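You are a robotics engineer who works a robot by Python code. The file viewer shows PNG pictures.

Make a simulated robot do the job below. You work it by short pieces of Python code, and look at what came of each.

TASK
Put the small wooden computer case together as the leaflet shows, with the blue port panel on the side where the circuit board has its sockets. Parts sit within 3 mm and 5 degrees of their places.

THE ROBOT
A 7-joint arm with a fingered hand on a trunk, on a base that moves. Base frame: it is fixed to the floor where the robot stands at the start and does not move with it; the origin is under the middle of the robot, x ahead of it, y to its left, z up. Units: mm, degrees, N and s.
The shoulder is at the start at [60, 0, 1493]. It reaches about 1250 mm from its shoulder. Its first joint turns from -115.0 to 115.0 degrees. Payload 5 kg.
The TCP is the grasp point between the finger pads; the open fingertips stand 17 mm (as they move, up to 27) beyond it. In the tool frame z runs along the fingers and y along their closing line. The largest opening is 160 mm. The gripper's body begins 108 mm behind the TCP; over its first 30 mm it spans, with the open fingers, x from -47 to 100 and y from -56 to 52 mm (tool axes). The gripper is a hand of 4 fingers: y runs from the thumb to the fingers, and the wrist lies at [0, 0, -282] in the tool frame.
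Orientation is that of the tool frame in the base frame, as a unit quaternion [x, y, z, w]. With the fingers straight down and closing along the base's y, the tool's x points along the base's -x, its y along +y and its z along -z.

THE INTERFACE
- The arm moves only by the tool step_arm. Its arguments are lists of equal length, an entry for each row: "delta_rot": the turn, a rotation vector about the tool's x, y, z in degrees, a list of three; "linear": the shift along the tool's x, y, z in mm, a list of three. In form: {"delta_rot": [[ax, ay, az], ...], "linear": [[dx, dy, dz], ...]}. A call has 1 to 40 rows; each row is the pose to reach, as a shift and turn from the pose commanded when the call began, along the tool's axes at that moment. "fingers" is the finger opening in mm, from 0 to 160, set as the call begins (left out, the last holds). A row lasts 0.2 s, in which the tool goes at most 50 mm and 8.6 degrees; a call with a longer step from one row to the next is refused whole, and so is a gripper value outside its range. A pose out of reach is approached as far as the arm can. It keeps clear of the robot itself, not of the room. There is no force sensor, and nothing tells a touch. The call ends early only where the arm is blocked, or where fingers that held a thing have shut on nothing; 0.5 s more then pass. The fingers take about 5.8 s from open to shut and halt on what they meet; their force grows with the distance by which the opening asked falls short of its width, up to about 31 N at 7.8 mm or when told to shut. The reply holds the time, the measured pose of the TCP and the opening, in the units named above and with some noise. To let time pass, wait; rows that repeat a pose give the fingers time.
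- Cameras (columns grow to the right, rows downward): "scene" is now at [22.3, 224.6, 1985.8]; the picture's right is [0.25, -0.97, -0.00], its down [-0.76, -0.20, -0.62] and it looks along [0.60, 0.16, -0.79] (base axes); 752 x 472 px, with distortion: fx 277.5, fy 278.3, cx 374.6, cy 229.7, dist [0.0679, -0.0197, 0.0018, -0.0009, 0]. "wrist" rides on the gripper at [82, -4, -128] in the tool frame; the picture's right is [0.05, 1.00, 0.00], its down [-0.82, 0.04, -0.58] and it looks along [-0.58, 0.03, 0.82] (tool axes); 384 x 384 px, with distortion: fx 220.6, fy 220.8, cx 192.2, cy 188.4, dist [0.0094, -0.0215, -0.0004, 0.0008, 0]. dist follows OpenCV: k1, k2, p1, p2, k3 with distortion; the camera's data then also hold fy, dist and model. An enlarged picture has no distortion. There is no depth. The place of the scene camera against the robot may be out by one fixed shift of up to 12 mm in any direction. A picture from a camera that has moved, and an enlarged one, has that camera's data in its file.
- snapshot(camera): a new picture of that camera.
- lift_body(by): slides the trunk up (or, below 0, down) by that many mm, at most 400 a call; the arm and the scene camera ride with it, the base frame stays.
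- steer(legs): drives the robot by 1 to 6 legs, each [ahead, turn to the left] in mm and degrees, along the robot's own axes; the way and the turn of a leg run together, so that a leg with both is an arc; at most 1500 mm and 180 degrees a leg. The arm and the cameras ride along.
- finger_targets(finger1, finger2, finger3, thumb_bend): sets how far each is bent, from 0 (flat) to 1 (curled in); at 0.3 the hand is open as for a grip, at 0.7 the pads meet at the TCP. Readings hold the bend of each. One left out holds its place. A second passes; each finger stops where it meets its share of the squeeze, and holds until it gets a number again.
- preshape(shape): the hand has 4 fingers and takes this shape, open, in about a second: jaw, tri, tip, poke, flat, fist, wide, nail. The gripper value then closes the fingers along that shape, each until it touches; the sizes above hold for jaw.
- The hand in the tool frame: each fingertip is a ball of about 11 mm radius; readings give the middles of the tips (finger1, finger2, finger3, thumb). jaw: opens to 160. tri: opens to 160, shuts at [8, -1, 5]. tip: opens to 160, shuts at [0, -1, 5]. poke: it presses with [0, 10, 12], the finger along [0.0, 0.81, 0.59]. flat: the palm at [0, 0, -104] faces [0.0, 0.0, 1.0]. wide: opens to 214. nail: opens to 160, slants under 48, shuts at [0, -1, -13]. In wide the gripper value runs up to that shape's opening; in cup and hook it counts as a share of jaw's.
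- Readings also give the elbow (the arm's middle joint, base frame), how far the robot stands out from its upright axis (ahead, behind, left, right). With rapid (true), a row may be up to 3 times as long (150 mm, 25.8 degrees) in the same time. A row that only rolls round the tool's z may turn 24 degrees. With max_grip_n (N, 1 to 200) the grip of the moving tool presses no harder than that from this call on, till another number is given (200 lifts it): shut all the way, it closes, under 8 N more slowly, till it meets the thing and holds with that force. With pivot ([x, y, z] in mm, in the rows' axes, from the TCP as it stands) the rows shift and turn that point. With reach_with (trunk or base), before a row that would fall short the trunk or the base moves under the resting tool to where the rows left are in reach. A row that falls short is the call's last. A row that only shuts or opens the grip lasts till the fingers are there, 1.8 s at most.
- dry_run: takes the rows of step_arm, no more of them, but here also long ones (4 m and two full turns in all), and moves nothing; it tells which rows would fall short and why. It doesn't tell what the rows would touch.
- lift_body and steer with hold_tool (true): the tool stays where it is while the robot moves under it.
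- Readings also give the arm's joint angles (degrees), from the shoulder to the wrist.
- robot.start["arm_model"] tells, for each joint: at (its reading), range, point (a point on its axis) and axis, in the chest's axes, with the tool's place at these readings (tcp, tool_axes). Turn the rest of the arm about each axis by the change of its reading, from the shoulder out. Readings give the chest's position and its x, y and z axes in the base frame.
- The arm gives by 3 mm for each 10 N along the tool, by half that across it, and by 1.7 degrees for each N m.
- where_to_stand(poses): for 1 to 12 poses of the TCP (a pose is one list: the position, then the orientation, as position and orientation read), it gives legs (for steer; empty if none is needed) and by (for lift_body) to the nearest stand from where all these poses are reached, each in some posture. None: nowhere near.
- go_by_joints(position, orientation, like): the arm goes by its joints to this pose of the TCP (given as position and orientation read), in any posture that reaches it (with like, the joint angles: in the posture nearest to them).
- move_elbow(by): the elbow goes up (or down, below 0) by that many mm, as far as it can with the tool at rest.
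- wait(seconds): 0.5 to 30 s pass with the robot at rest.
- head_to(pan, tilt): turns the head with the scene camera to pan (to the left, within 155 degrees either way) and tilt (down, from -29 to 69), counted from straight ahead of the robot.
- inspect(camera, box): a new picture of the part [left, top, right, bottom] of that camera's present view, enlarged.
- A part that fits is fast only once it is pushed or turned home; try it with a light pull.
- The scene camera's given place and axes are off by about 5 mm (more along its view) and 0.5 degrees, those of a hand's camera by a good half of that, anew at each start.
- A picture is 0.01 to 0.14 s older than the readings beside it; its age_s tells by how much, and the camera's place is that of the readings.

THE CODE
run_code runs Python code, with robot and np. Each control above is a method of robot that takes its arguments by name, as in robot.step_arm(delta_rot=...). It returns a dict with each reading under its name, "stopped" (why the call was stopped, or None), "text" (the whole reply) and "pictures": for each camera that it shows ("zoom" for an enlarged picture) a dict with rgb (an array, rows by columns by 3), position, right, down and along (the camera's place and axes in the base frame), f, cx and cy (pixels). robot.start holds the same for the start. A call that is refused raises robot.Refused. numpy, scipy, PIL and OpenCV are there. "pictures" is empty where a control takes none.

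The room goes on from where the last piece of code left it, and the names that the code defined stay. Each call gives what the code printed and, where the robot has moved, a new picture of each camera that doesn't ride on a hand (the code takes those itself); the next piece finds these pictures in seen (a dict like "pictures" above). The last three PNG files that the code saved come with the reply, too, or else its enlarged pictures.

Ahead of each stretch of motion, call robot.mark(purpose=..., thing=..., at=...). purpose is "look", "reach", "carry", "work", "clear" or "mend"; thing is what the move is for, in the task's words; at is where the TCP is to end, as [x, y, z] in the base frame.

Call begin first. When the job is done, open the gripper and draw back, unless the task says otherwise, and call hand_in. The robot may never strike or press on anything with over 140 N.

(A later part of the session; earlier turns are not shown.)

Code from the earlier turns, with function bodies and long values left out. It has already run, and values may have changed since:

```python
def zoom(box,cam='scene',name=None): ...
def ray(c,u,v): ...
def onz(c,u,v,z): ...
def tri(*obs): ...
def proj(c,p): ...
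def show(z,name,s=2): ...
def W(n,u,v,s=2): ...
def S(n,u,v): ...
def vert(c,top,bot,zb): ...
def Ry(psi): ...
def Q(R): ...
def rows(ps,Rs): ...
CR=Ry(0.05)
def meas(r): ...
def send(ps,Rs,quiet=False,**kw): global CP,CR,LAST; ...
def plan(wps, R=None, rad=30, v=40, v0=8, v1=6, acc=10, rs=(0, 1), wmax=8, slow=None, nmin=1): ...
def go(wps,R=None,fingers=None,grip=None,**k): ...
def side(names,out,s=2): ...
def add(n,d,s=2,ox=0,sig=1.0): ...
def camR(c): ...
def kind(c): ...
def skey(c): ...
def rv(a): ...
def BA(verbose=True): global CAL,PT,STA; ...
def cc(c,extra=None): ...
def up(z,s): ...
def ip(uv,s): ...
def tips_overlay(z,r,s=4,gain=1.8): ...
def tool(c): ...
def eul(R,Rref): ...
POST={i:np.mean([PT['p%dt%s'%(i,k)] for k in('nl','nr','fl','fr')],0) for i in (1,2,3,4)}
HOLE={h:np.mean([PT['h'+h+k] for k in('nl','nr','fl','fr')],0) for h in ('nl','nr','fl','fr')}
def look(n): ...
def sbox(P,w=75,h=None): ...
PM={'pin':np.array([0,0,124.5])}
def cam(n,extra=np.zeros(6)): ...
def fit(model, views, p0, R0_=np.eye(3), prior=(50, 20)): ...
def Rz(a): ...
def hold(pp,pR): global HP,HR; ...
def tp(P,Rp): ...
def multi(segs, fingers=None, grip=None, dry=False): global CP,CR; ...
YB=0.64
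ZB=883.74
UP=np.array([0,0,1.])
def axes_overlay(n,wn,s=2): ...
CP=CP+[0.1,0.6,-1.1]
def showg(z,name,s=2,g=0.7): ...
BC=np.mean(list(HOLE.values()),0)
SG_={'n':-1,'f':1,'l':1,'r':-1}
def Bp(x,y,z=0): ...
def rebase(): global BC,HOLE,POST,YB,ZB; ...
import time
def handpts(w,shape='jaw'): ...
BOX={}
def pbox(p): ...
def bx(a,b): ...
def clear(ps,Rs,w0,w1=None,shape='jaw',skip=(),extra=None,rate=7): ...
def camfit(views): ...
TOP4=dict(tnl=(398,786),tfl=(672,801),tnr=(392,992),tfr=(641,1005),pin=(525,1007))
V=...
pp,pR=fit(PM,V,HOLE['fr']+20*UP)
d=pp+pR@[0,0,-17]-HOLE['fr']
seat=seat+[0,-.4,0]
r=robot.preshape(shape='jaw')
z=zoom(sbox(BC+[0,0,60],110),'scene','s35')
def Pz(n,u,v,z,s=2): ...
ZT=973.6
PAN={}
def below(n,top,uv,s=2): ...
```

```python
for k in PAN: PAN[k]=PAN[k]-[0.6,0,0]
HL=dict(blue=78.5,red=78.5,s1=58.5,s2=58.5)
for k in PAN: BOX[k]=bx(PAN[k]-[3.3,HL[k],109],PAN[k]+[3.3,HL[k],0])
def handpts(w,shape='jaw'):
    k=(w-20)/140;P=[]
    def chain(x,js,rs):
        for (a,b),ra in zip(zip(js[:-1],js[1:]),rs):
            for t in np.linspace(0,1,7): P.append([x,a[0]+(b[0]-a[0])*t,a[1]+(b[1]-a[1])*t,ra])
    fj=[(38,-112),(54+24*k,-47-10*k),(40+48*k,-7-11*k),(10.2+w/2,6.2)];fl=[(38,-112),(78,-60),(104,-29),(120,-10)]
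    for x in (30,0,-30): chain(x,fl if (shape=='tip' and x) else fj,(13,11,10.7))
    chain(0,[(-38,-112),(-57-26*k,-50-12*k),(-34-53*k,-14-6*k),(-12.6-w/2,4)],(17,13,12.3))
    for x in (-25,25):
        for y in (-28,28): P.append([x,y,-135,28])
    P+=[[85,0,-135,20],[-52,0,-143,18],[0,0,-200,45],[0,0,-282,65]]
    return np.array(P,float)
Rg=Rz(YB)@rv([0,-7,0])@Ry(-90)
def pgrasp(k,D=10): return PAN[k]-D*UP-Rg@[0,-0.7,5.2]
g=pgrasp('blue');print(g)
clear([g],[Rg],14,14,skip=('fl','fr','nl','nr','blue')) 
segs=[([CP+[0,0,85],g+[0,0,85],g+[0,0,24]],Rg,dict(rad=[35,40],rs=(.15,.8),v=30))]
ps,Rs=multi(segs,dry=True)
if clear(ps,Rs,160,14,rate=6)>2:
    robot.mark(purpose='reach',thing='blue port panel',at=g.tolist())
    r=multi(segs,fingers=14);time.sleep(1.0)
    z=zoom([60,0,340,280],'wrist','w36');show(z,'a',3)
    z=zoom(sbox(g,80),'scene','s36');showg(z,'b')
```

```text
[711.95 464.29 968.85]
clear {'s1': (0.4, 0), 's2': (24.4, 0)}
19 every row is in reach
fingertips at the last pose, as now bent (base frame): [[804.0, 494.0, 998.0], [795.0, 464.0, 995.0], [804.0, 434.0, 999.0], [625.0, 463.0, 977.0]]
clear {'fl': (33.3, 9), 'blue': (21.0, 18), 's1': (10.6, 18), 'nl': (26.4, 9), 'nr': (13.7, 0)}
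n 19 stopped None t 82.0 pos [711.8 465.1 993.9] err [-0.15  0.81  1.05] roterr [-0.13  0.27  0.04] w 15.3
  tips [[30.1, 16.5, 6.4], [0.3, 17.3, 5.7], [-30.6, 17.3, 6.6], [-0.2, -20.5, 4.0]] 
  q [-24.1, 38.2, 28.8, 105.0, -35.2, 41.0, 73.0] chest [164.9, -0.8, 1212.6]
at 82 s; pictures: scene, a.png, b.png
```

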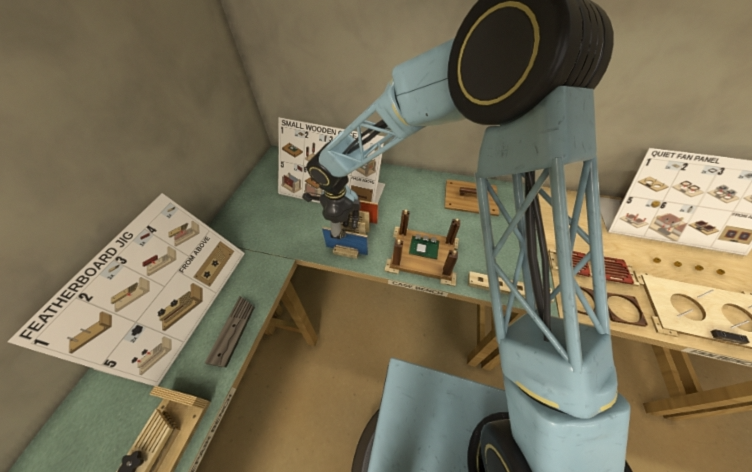

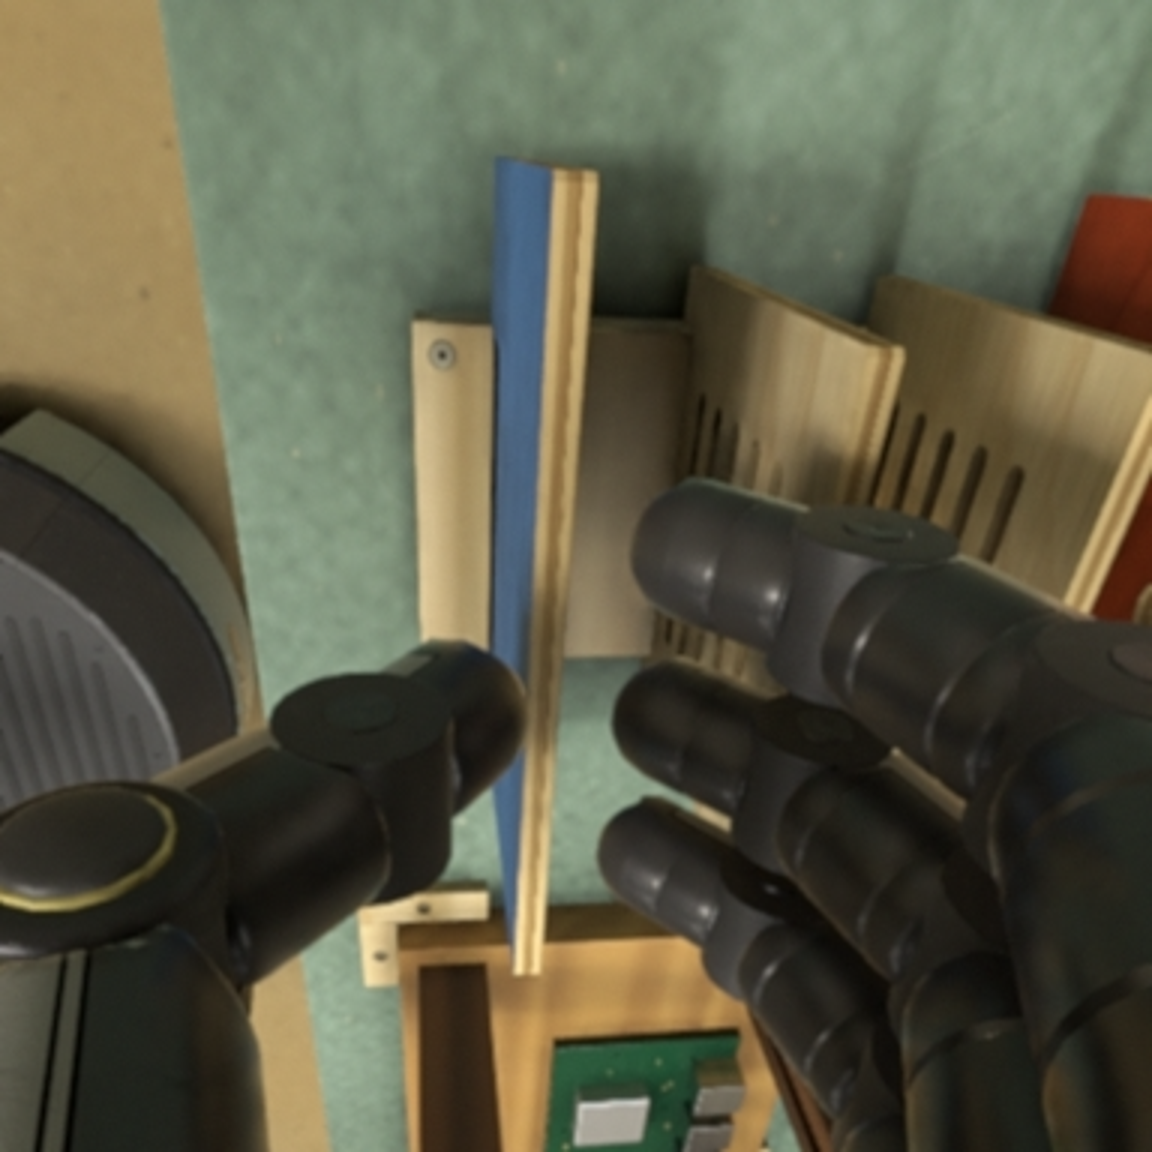

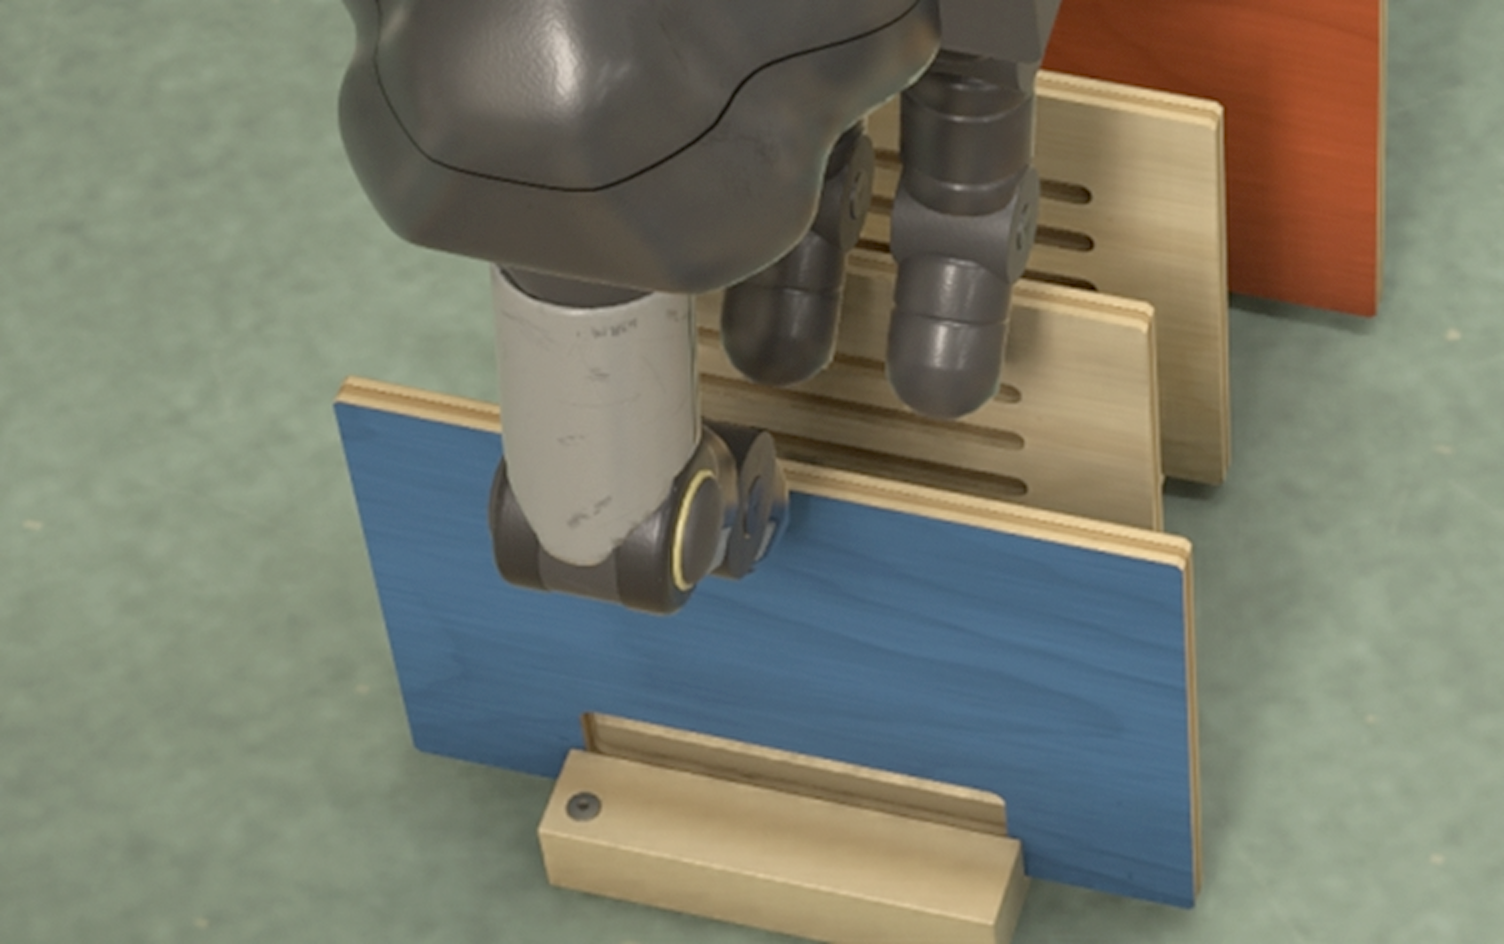

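```python
def panel_model(hl,H=109):
    M={}
    for t,zz in (('t',H),('b',0)):
        for a in 'nf':
            for b_ in 'lr': M[t+a+b_]=np.array([3*SG_[a],hl*SG_[b_],zz])
    return M
ML=panel_model(78.5);MS=panel_model(58.5)
V=[('w36',3,0,dict(tnl=(553,166),tfl=(600,168),tnr=(513,975),tfr=(540,976),bnl=(497,155)),dict(sLn=(422,907),sNl=(380,956),cnl=(398,951))),
('s36',2,0,dict(tnl=(333,401),tfl=(344,374),tnr=(1183,568),tfr=(1192,538),bnl=(415,750),bnr=(1194,909)),{})]
pp,pR=fit(ML,V,PAN['blue']-109*UP);print('top',pp+pR@[0,0,109],PAN['blue'])
for k in ML: PT['U'+k]=pp+pR@ML[k]
x,p,R=camfit([('w36',3,0,{**{'U'+k:v for k,v in V[0][3].items()},**V[0][4]})])
c=cam('w36',x);mid=onz(c,*W('w36',569.5,712,3)[1:],p[2]-5);print('mid',mid)
print('s1 top',onz(c,*W('w36',884,343,3)[1:],ZT),onz(c,*W('w36',906,345,3)[1:],ZT))
print('f1 joint',onz(c,*W('w36',957,543,3)[1:],p[2]+12),onz(c,*W('w36',878,532,3)[1:],p[2]+12))
PT['ps']=tri((c,*W('w36',442,354,3)[1:]),(cam('s36'),*W('s36',583,806)[1:]))[0];PT['prc']=tri((c,*W('w36',412,321,3)[1:]),(cam('s36'),*W('s36',538,829)[1:]))[0];print(PT['ps'],PT['prc'])
```

```text
pose [711.04 464.02 865.44] rot [-0.02 -0.15  0.62] sd [0.41 0.34 0.46 0.09 0.12 0.09]
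 cam [[-0.17, 0.24, -0.16, -0.02, -0.01, -0.0], [1.12, 0.17, 0.16, 0.0, 0.12, 0.02]] 
 res [ 1.3  0.1 -0.2  0.6  0.6  0.5 -0.3 -0.7 -0.4 -0.7  0.6  0.6  0.  -0.4 -0.1 -0.1 -1.6 -0.5 -1.   0.8  0.4 -1.   0.2  1.6 -0.1 -0.5  1.8  0.4]
top [710.76 464.05 974.44] [711.89 464.29 973.6 ]
cam [1.28 0.2  0.19 0.01 0.08 0.  ] res [ 1.   0.  -0.4  0.5  0.5  0.6 -0.4 -0.7 -0.4 -0.7  0.6  0.7  0.1 -0.4 -0.  -0.1] 
 tool [712.41 464.75 994.82] err [0.46 0.46 1.97] [-0.02  0.12  0.17]
mid [712.92 467.07 989.82]
s1 top [759.71 523.31 973.6 ] [763.36 523.2  973.6 ]
f1 joint [ 761.17  504.06 1006.82] [ 749.3   505.33 1006.82]
[694.47 501.67 879.6 ] [687.48 508.4  879.32]
at 82 s; pictures: none, as the robot has not moved
```

```python
b=g+[-2.1,-0.6,-1.1]
r=send([b+[-1,0,18],b+[-1,0,8],b+[-1,0,2],b+[-.7,0,0]],[CR]*4)
r=send([b]*4,[CR]*4,fingers=0,max_grip_n=18);time.sleep(.4)
z=zoom([60,0,340,280],'wrist','w37');show(z,'a',3)
z=zoom(sbox(g,80),'scene','s37');showg(z,'b')
```

```text
n 4 stopped None t 83.0 pos [710.6 462.3 967.7] err [ 1.45 -1.39 -0.05] roterr [-0.11  0.27 -0.2 ] w 15.3
  tips [[30.1, 16.5, 6.4], [0.3, 17.3, 5.7], [-30.6, 17.3, 6.6], [-0.2, -20.5, 4.0]] 
  q [-25.3, 39.8, 27.1, 105.8, -36.5, 38.5, 74.4] chest [165.0, -0.7, 1212.6]
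n 4 stopped None t 84.8 pos [710.7 462.6 967.3] err [ 0.85 -1.09 -0.45] roterr [-0.12  0.27 -0.04] w 2.6
  tips [[29.9, 11.7, 6.9], [0.4, 10.8, 5.9], [-29.9, 10.3, 5.4], [-0.2, -13.2, 3.7]] 
  q [-25.3, 39.8, 27.0, 105.8, -36.6, 38.5, 74.4] chest [164.9, -0.6, 1212.6]
at 85 s; pictures: scene, a.png, b.png
```

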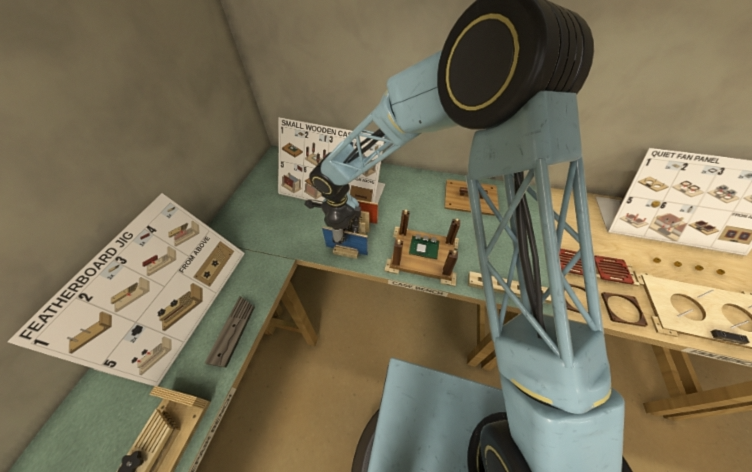

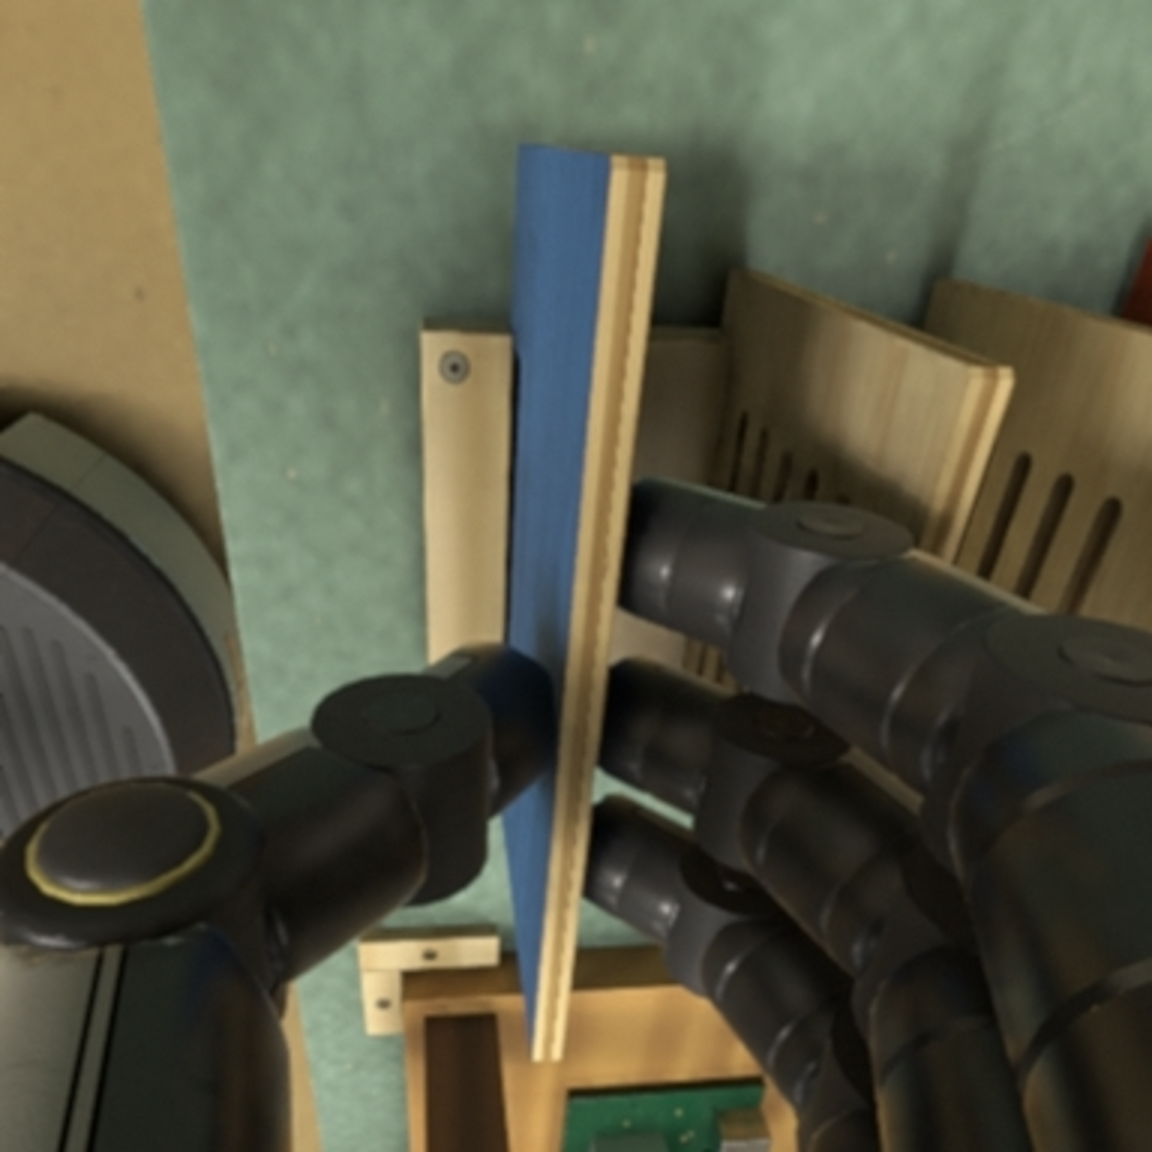

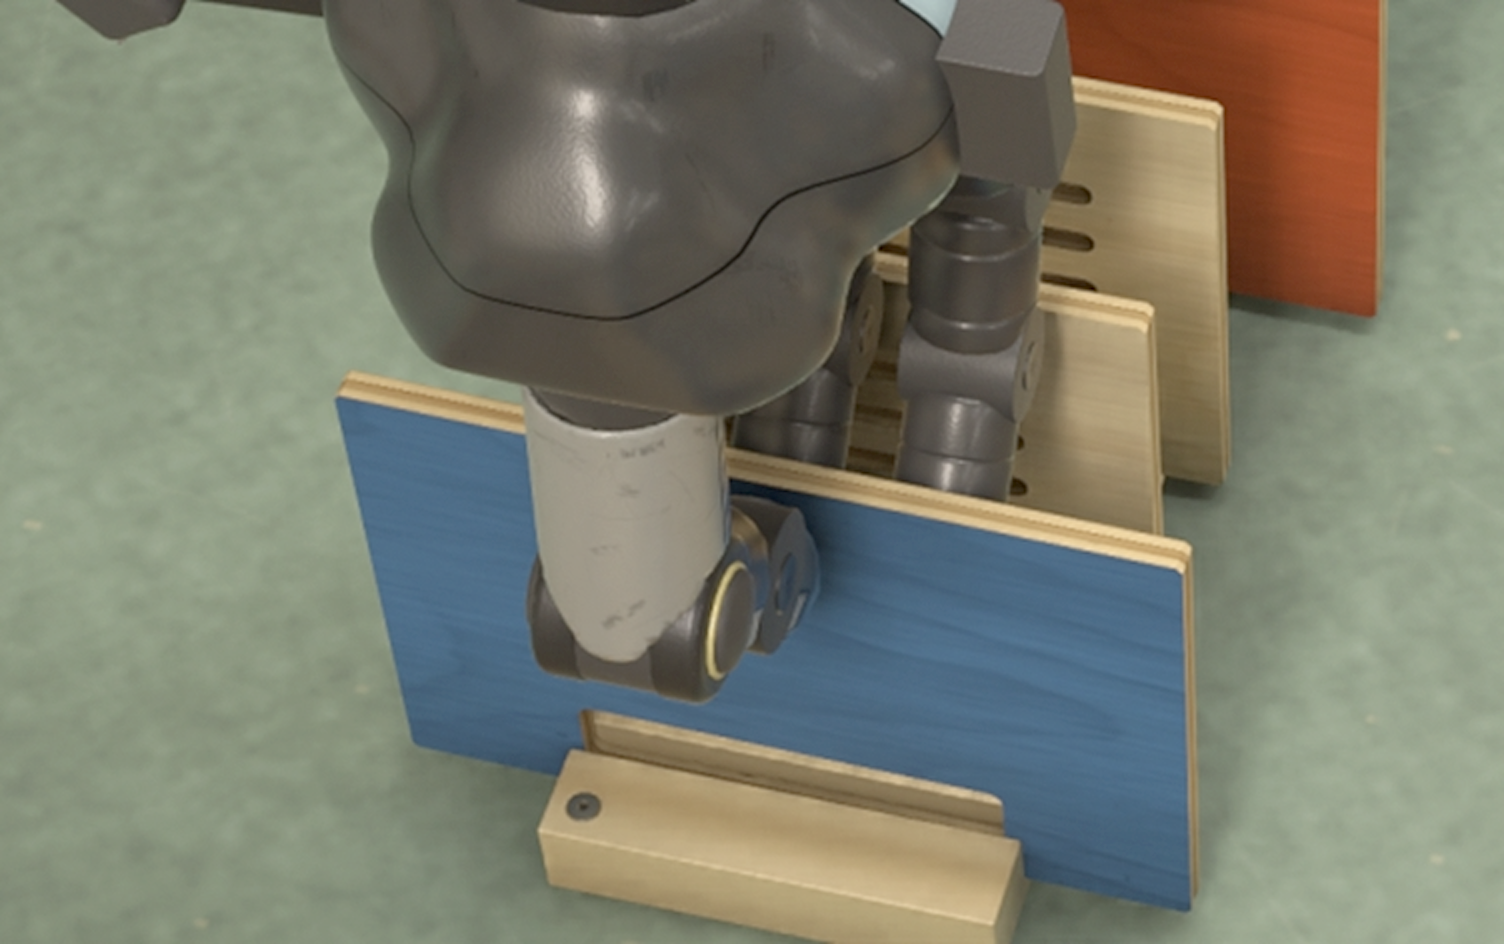

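```python
robot.mark(purpose='carry',thing='blue port panel',at=(Bp(65,0,103)).tolist())
b=CP.copy()
r=send([b+[0,0,d] for d in (3,9,17,27,36)],[CR]*5);time.sleep(.6)
z=zoom([60,0,340,280],'wrist','w38');show(z,'a',3)
z=zoom(sbox(g,80),'scene','s38');showg(z,'b')
```

```text
n 5 stopped None t 86.2 pos [ 710.9  463.7 1004.4] err [1.05 0.01 0.65] roterr [-0.04  0.19 -0.03] w 2.4
  tips [[29.9, 11.7, 6.9], [0.4, 10.8, 5.9], [-29.9, 10.3, 5.4], [-0.2, -13.2, 3.7]] 
  q [-24.1, 37.0, 28.7, 105.3, -34.0, 41.5, 72.1] chest [164.8, -0.8, 1212.6]
at 86 s; pictures: scene, a.png, b.png
```

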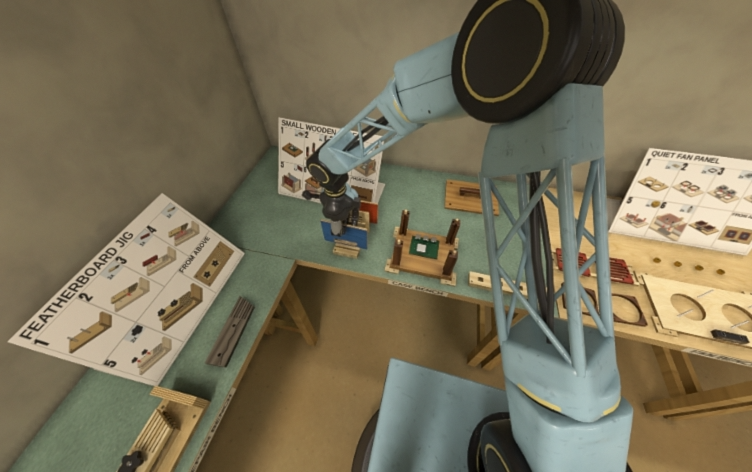

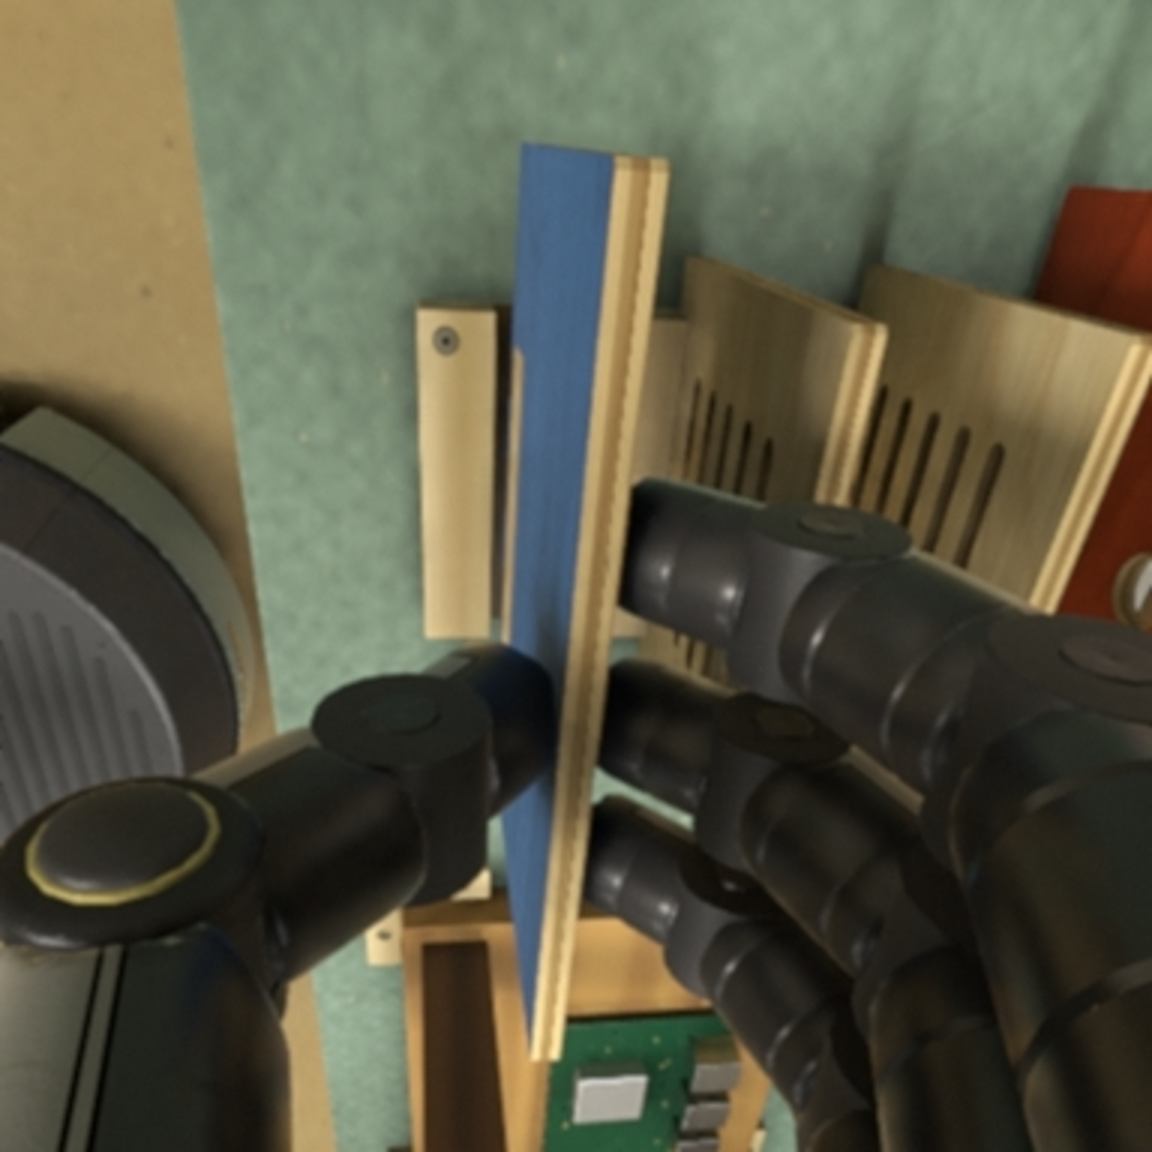

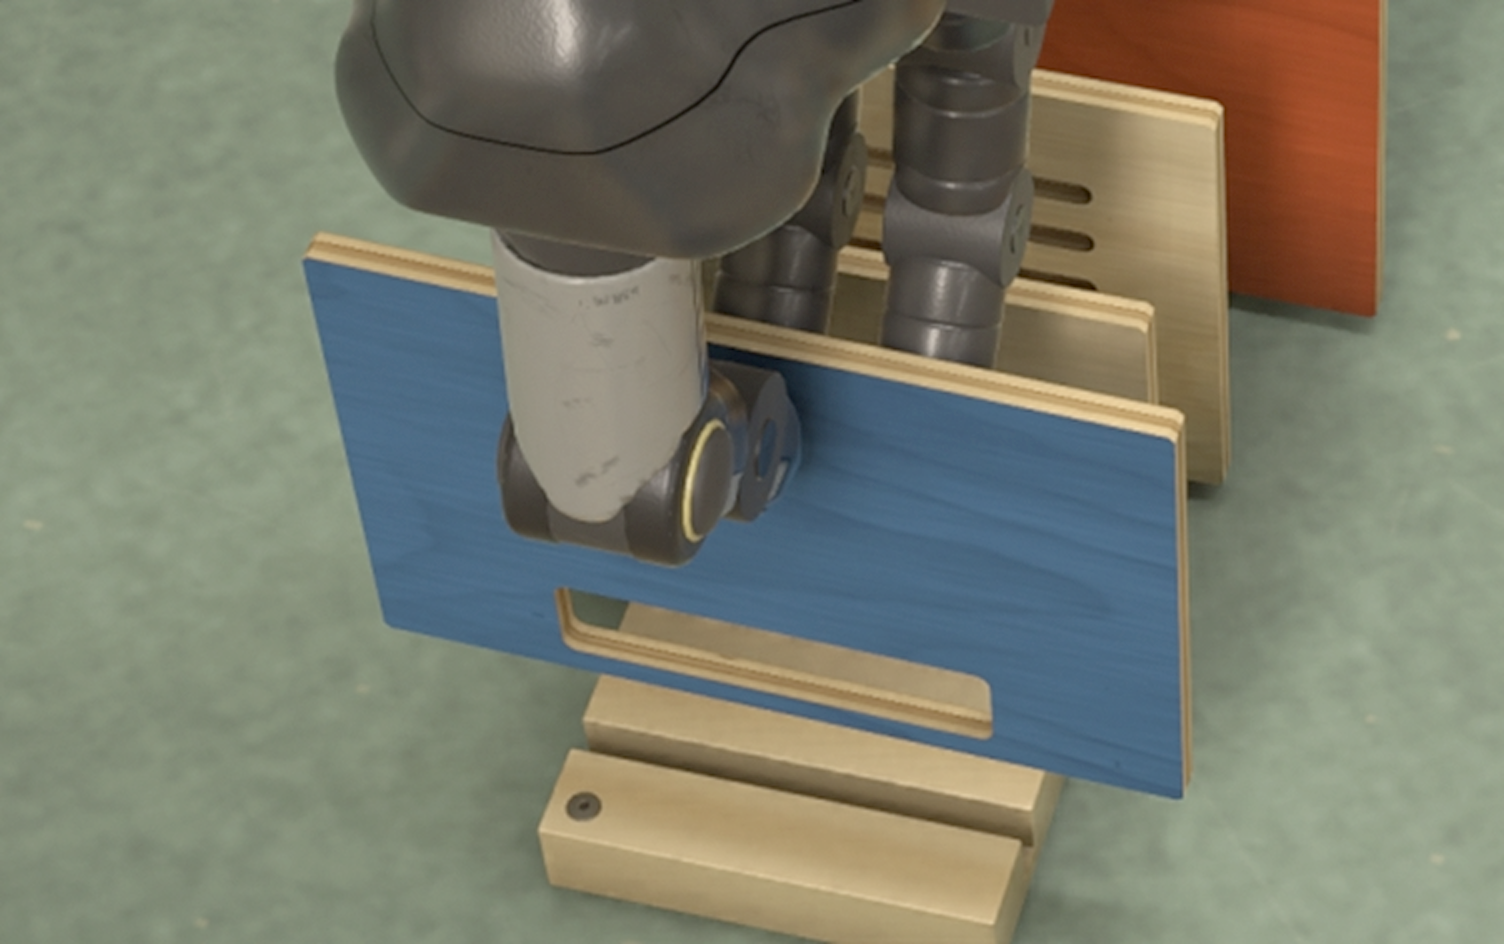

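```python
BL=dict(tnl=(616,153),tfl=(671,156),tnr=(529,1061),tfr=(558,1062),bnl=(523,141))
V=[('w38',3,0,BL,dict(ps=(445,340),prc=(417,308),sNl=(384,934))),
('s38',2,0,dict(tnl=(302,257),tfl=(314,231),tnr=(1175,441),tfr=(1185,411),bnl=(385,627),bnr=(1183,801)),dict(ps=(583,806),prc=(538,829)))]
pp,pR=fit(ML,V,PAN['blue']-73*UP);hold(pp,pR)
def heldpts(hl):
    return np.array([[*(HP+HR@[0,y,z_]),3] for y in np.linspace(-hl+3,hl-3,25) for z_ in (3,30,55,80,106)])
TG=Bp(65,0)
b,Rb=tp(TG,Rz(YB));print(b,eul(Rb,CR))
segs=[([[CP[0],CP[1],b[2]+158],b+158*UP,b+129*UP],Rb,dict(rad=[60,22],v=36,v0=8,v1=3,acc=8,rs=(.1,.85)))]
ps,Rs=multi(segs,dry=True)
if clear(ps,Rs,4,4,skip=('blue',),extra=heldpts(78.5))>3:
    r=multi(segs);time.sleep(.8)
    z=zoom([60,0,340,280],'wrist','w39');show(z,'a',3)
    z=zoom(sbox(TG+[0,0,165],86),'scene','s39');showg(z,'b')
    z=zoom([160,0,230,70],'wrist','w39b');showg(z,'c',3)
```

```text
pose [712.15 465.25 902.61] rot [ 0.47 -0.29 -0.22] sd [0.29 0.2  0.34 0.09 0.12 0.09]
 cam [[-0.11, 0.08, -0.18, -0.0, -0.01, -0.0], [1.12, 0.1, 0.22, -0.01, 0.12, 0.03]] 
 res [ 0.5 -0.4 -0.1  0.5  0.5  0.5  0.  -0.9 -0.3 -0.1  0.4  0.2  0.2  0.5 -0.1 -0.4 -1.6 -0.1 -1.   0.1  0.7 -0.9  0.2  1.5 -0.  -0.7  1.7  0.8  0.2 -0.2 -0.4
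 -0. ]
held at [  1.53 -10.02 100.67]
[827.19 194.72 982.62] [-0.47  0.29  0.9 ]
16 every row is in reach
fingertips at the last pose, as now bent (base frame): [[838.0, 224.0, 1108.0], [839.0, 194.0, 1108.0], [839.0, 164.0, 1108.0], [815.0, 193.0, 1107.0]]
clear {'fl': (5.6, 15), 's1': (33.7, 0), 'fr': (5.6, 15)}
n 16 stopped None t 89.7 pos [ 829.   192.7 1112. ] err [ 1.81 -2.02  0.38] roterr [-0.43  0.21 -0.25] w 2.7
  tips [[29.9, 11.7, 6.9], [0.4, 10.8, 5.9], [-29.9, 10.3, 5.4], [-0.2, -13.2, 3.7]] 
  q [7.1, 25.1, 32.8, 108.8, -23.2, 46.0, 36.7] chest [164.9, -0.8, 1212.7]
at 90 s; pictures: scene, a.png, b.png, c.png
```

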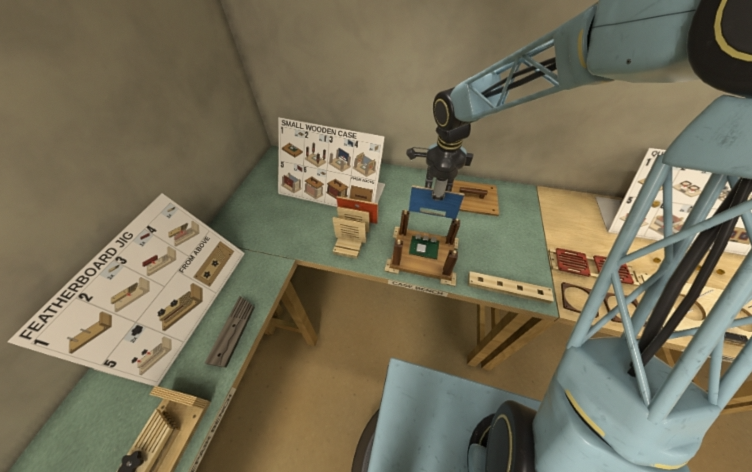

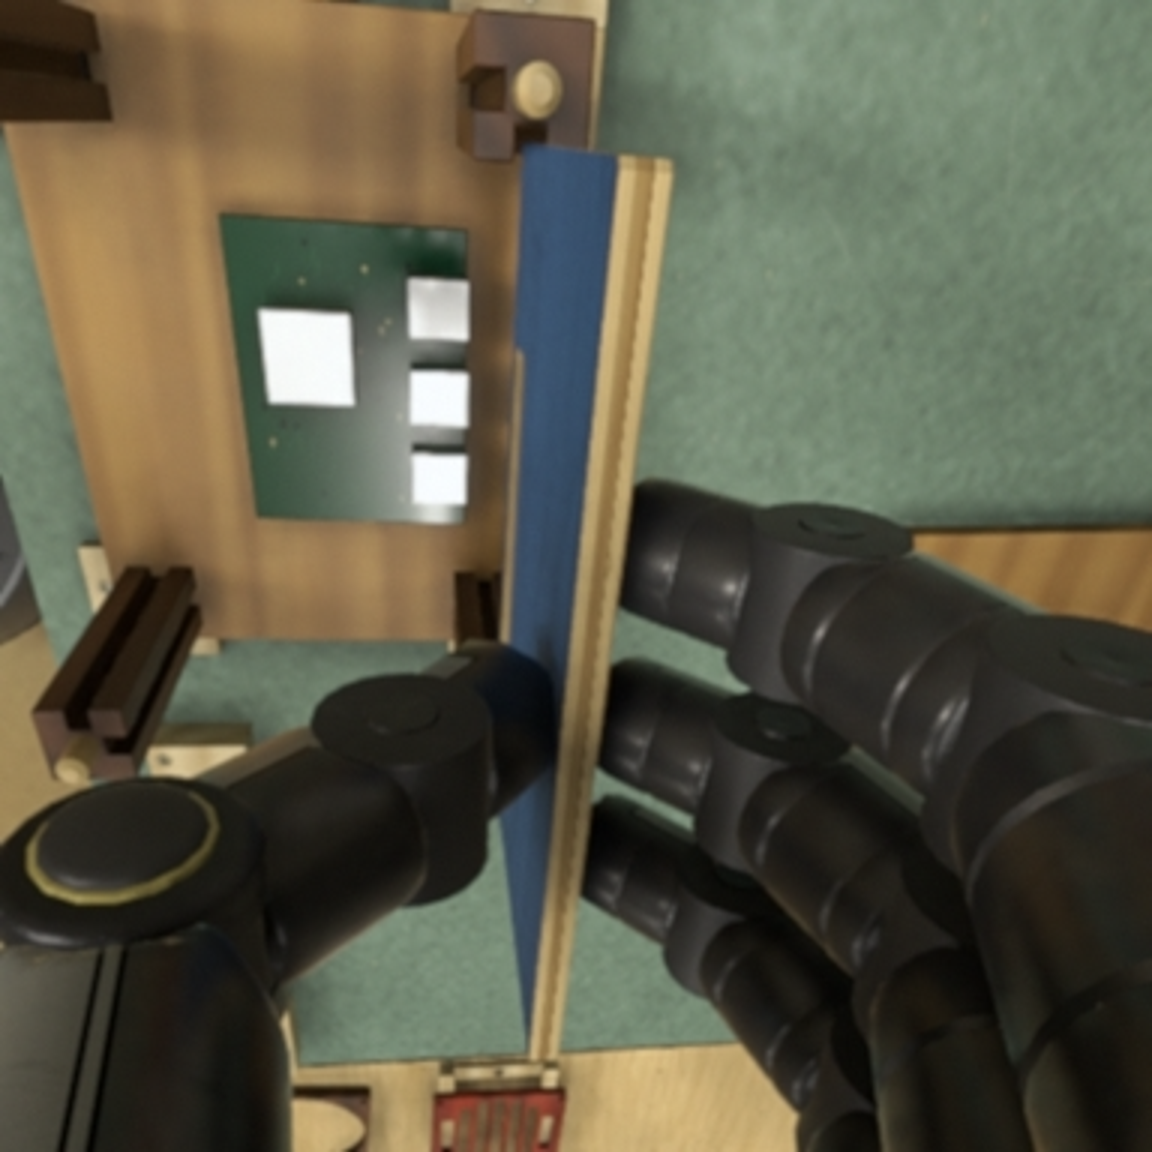

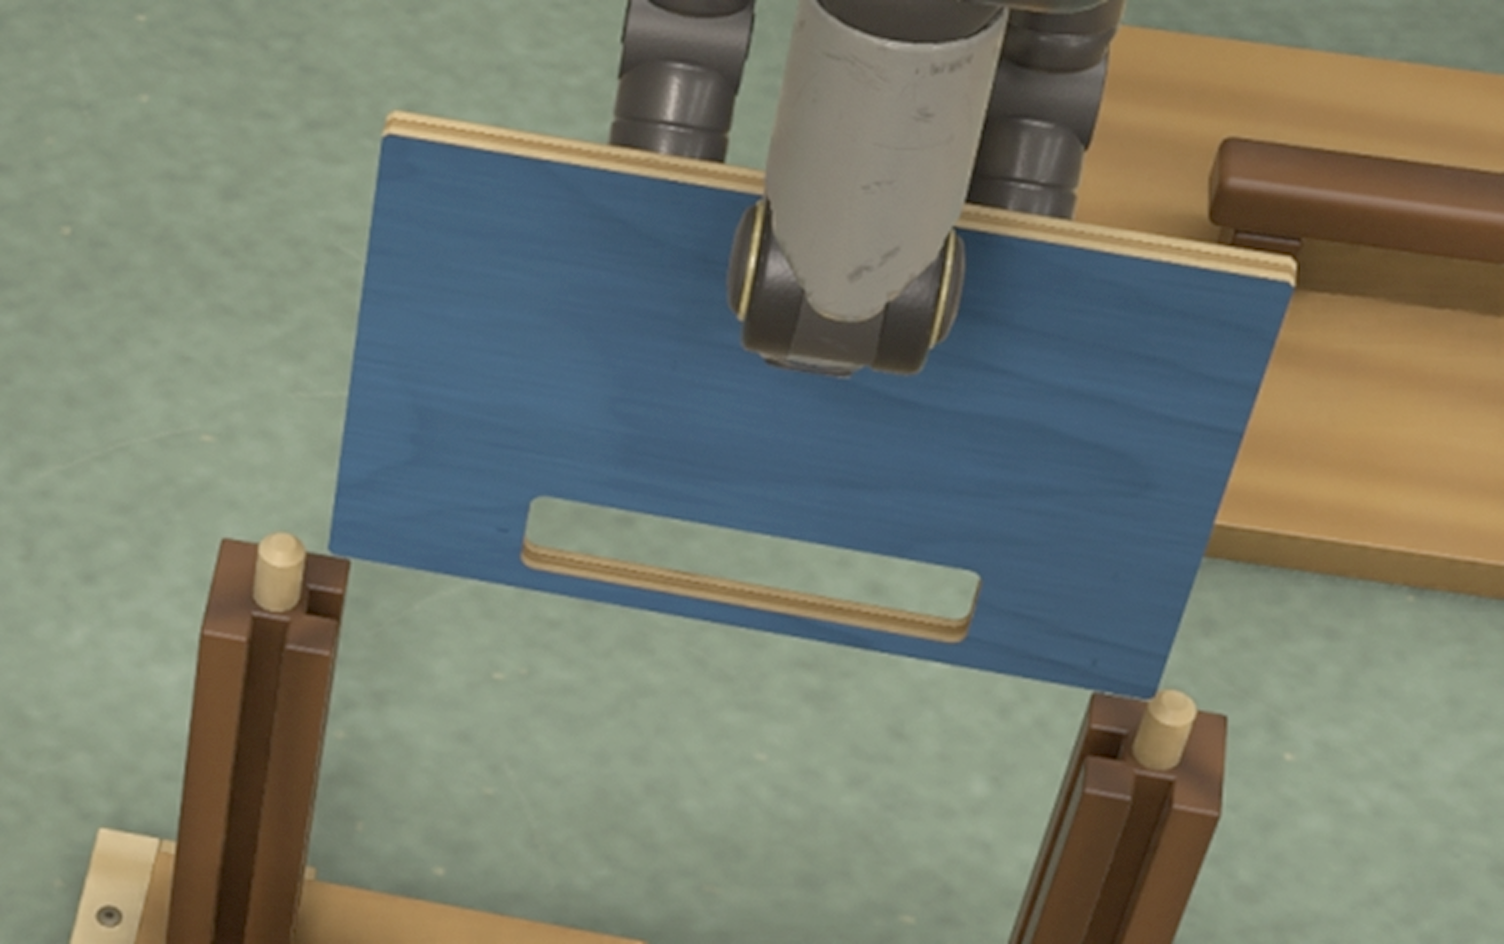

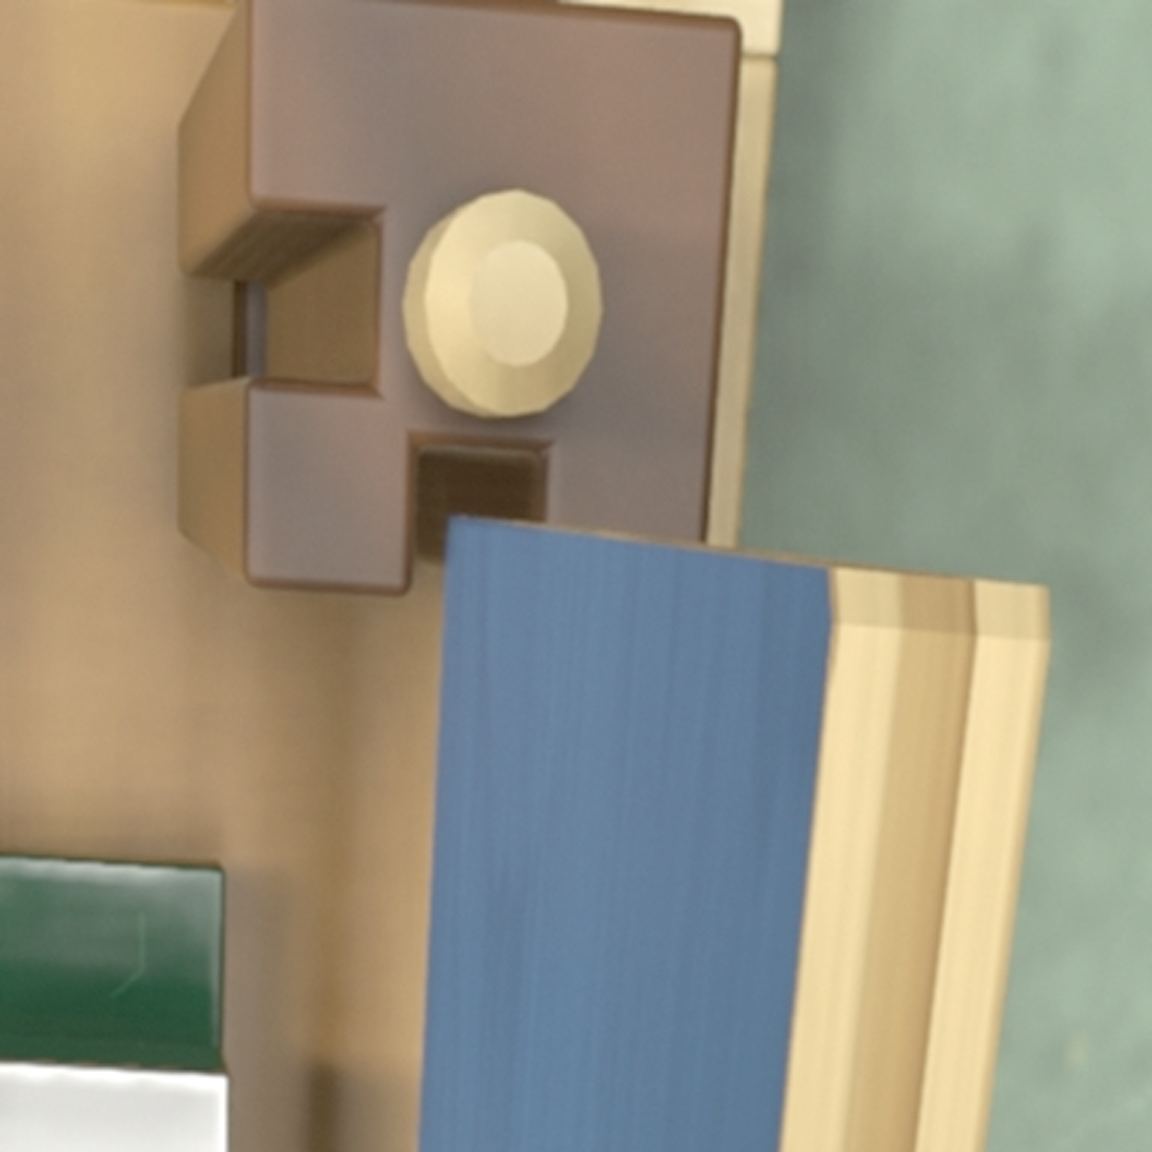

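```python
ZP=ZB+109.5;ZPIN=ZB+124.5
def setpost(h,c0,yaw=YB):
    TOP[h]=np.array([c0[0],c0[1],ZB])
    for k in PM: PT[h+k]=TOP[h]+Rz(yaw)@PM[k]
TOP={}
off=Pz('s39',108,915,PT['sLf'][2])-PT['sLf'];print(off)
def topfit(n,cs,pin,s=2):
    P={k:Pz(n,*uv,ZP,s) for k,uv in cs.items()};c0=np.mean([P[k]-Rz(YB)@PM[k] for k in P],0)
    yaw=np.degrees(np.angle(sum(complex(*(P[k]-c0)[:2])/complex(*PM[k][:2]) for k in P)))
    pn=Pz(n,*pin,ZPIN,s);print(c0,pn,round(yaw,2));return (c0+pn)/2,yaw
a,ya=topfit('s39',dict(tnl=(201,634),tnr=(330,654),tfl=(222,537),tfr=(350,559)),(282,544))
b_,yb=topfit('s39',dict(tnl=(1084,792),tnr=(1220,815),tfl=(1094,692),tfr=(1228,716)),(1174,701))
print(a-HOLE['fl'],b_-HOLE['fr'])
setpost('fl',a-[.5,0,0],1.0);setpost('fr',b_-[.5,0,0])
V=[('w39',3,0,dict(tnr=(529,1061),tfr=(558,1062)),dict(qpcb=(469,229))),
('w39b',3,0,dict(tnl=(835,568),tfl=(1053,586),bnl=(448,514)),dict(flpin=(519,302),fltnr=(244,586),fltfl=(741,20),qpcb=(224,868),qsfl=(228,1072))),
('s39',2,0,dict(tnl=(382,133),tfl=(389,109),tnr=(1295,282),tfr=(1298,257),bnl=(329,552),bnr=(1155,699)),dict(flpin=(282,544),frpin=(1174,701),fltnl=(201,634),frtnr=(1220,815),sLf=(108,915)))]
pp,pR=fit(ML,V,TG+129*UP)
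TG=(TOP['fl']+TOP['fr'])/2;dv=TOP['fl']-TOP['fr'];YT=np.degrees(np.arctan2(-dv[0],dv[1]));print(TG,YT,np.linalg.norm(dv),'off',pp-TG)
```

```text
[0.79 0.3  0.  ]
[828.77 280.55 881.46] [ 828.73  280.63 1005.96] 1.57
[830.49 110.24 881.46] [ 830.78  110.38 1005.96] 0.57
[ 0.8   0.12 62.25] [ 0.66 -0.18 62.25]
pose [ 828.64  193.18 1009.26] rot [-0.44  0.09  0.3 ] sd [0.17 0.08 0.26 0.05 0.07 0.08]
 cam [[-0.12, 0.19, -0.11, -0.02, -0.0, -0.0], [-0.17, 0.42, -0.55, -0.01, 0.06, 0.04]] 
 res [ 0.2  2.  -0.2  0.7 -0.6  0.9  0.3 -0.1 -0.3  0.4  0.6 -0.1 -2.2 -0.1  0.3 -3.5 -0.2  0.5  0.4 -0.3  0.7  1.1 -0.3 -0.2 -1.5  0.9  1.1 -0.7 -0.   0.1 -2.
  1.5 -0.4  0.4  0.4 -0.4  0.6  0.3 -0.5 -2.1  0.8 -0.1  1.   0.7]
[829.19 195.45 881.46] 0.6343131851478794 170.29304238436114 off [ -0.56  -2.27 127.79]
at 90 s; pictures: none, as the robot has not moved
```

```python
hold(pp,pR);b,Rb=tp(TG,Rz(YT))
r=send([b+h*UP for h in (127,122,116,112)],[Rb]*4);time.sleep(.8)
z=zoom([60,0,340,280],'wrist','w40')
z=zoom(sbox(TG+[0,0,165],86),'scene','s40');showg(z,'b')
z=zoom([160,0,230,70],'wrist','w40b');showg(z,'c',3)
z=zoom(sbox(TOP['fr']+[0,20,112],40),'scene','s40b');showg(z,'a')
```

```text
held at [ -0.75 -10.56 101.84]
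n 4 stopped None t 90.8 pos [ 828.   195.3 1097.3] err [ 0.42 -0.89  1.47] roterr [-0.24 -0.17 -0.14] w 2.7
  tips [[29.9, 11.7, 6.9], [0.4, 10.8, 5.9], [-29.9, 10.3, 5.4], [-0.2, -13.2, 3.7]] 
  q [6.8, 26.0, 32.3, 109.7, -23.8, 43.8, 36.8] chest [165.0, -0.9, 1212.7]
at 91 s; pictures: scene, b.png, c.png, a.png
```

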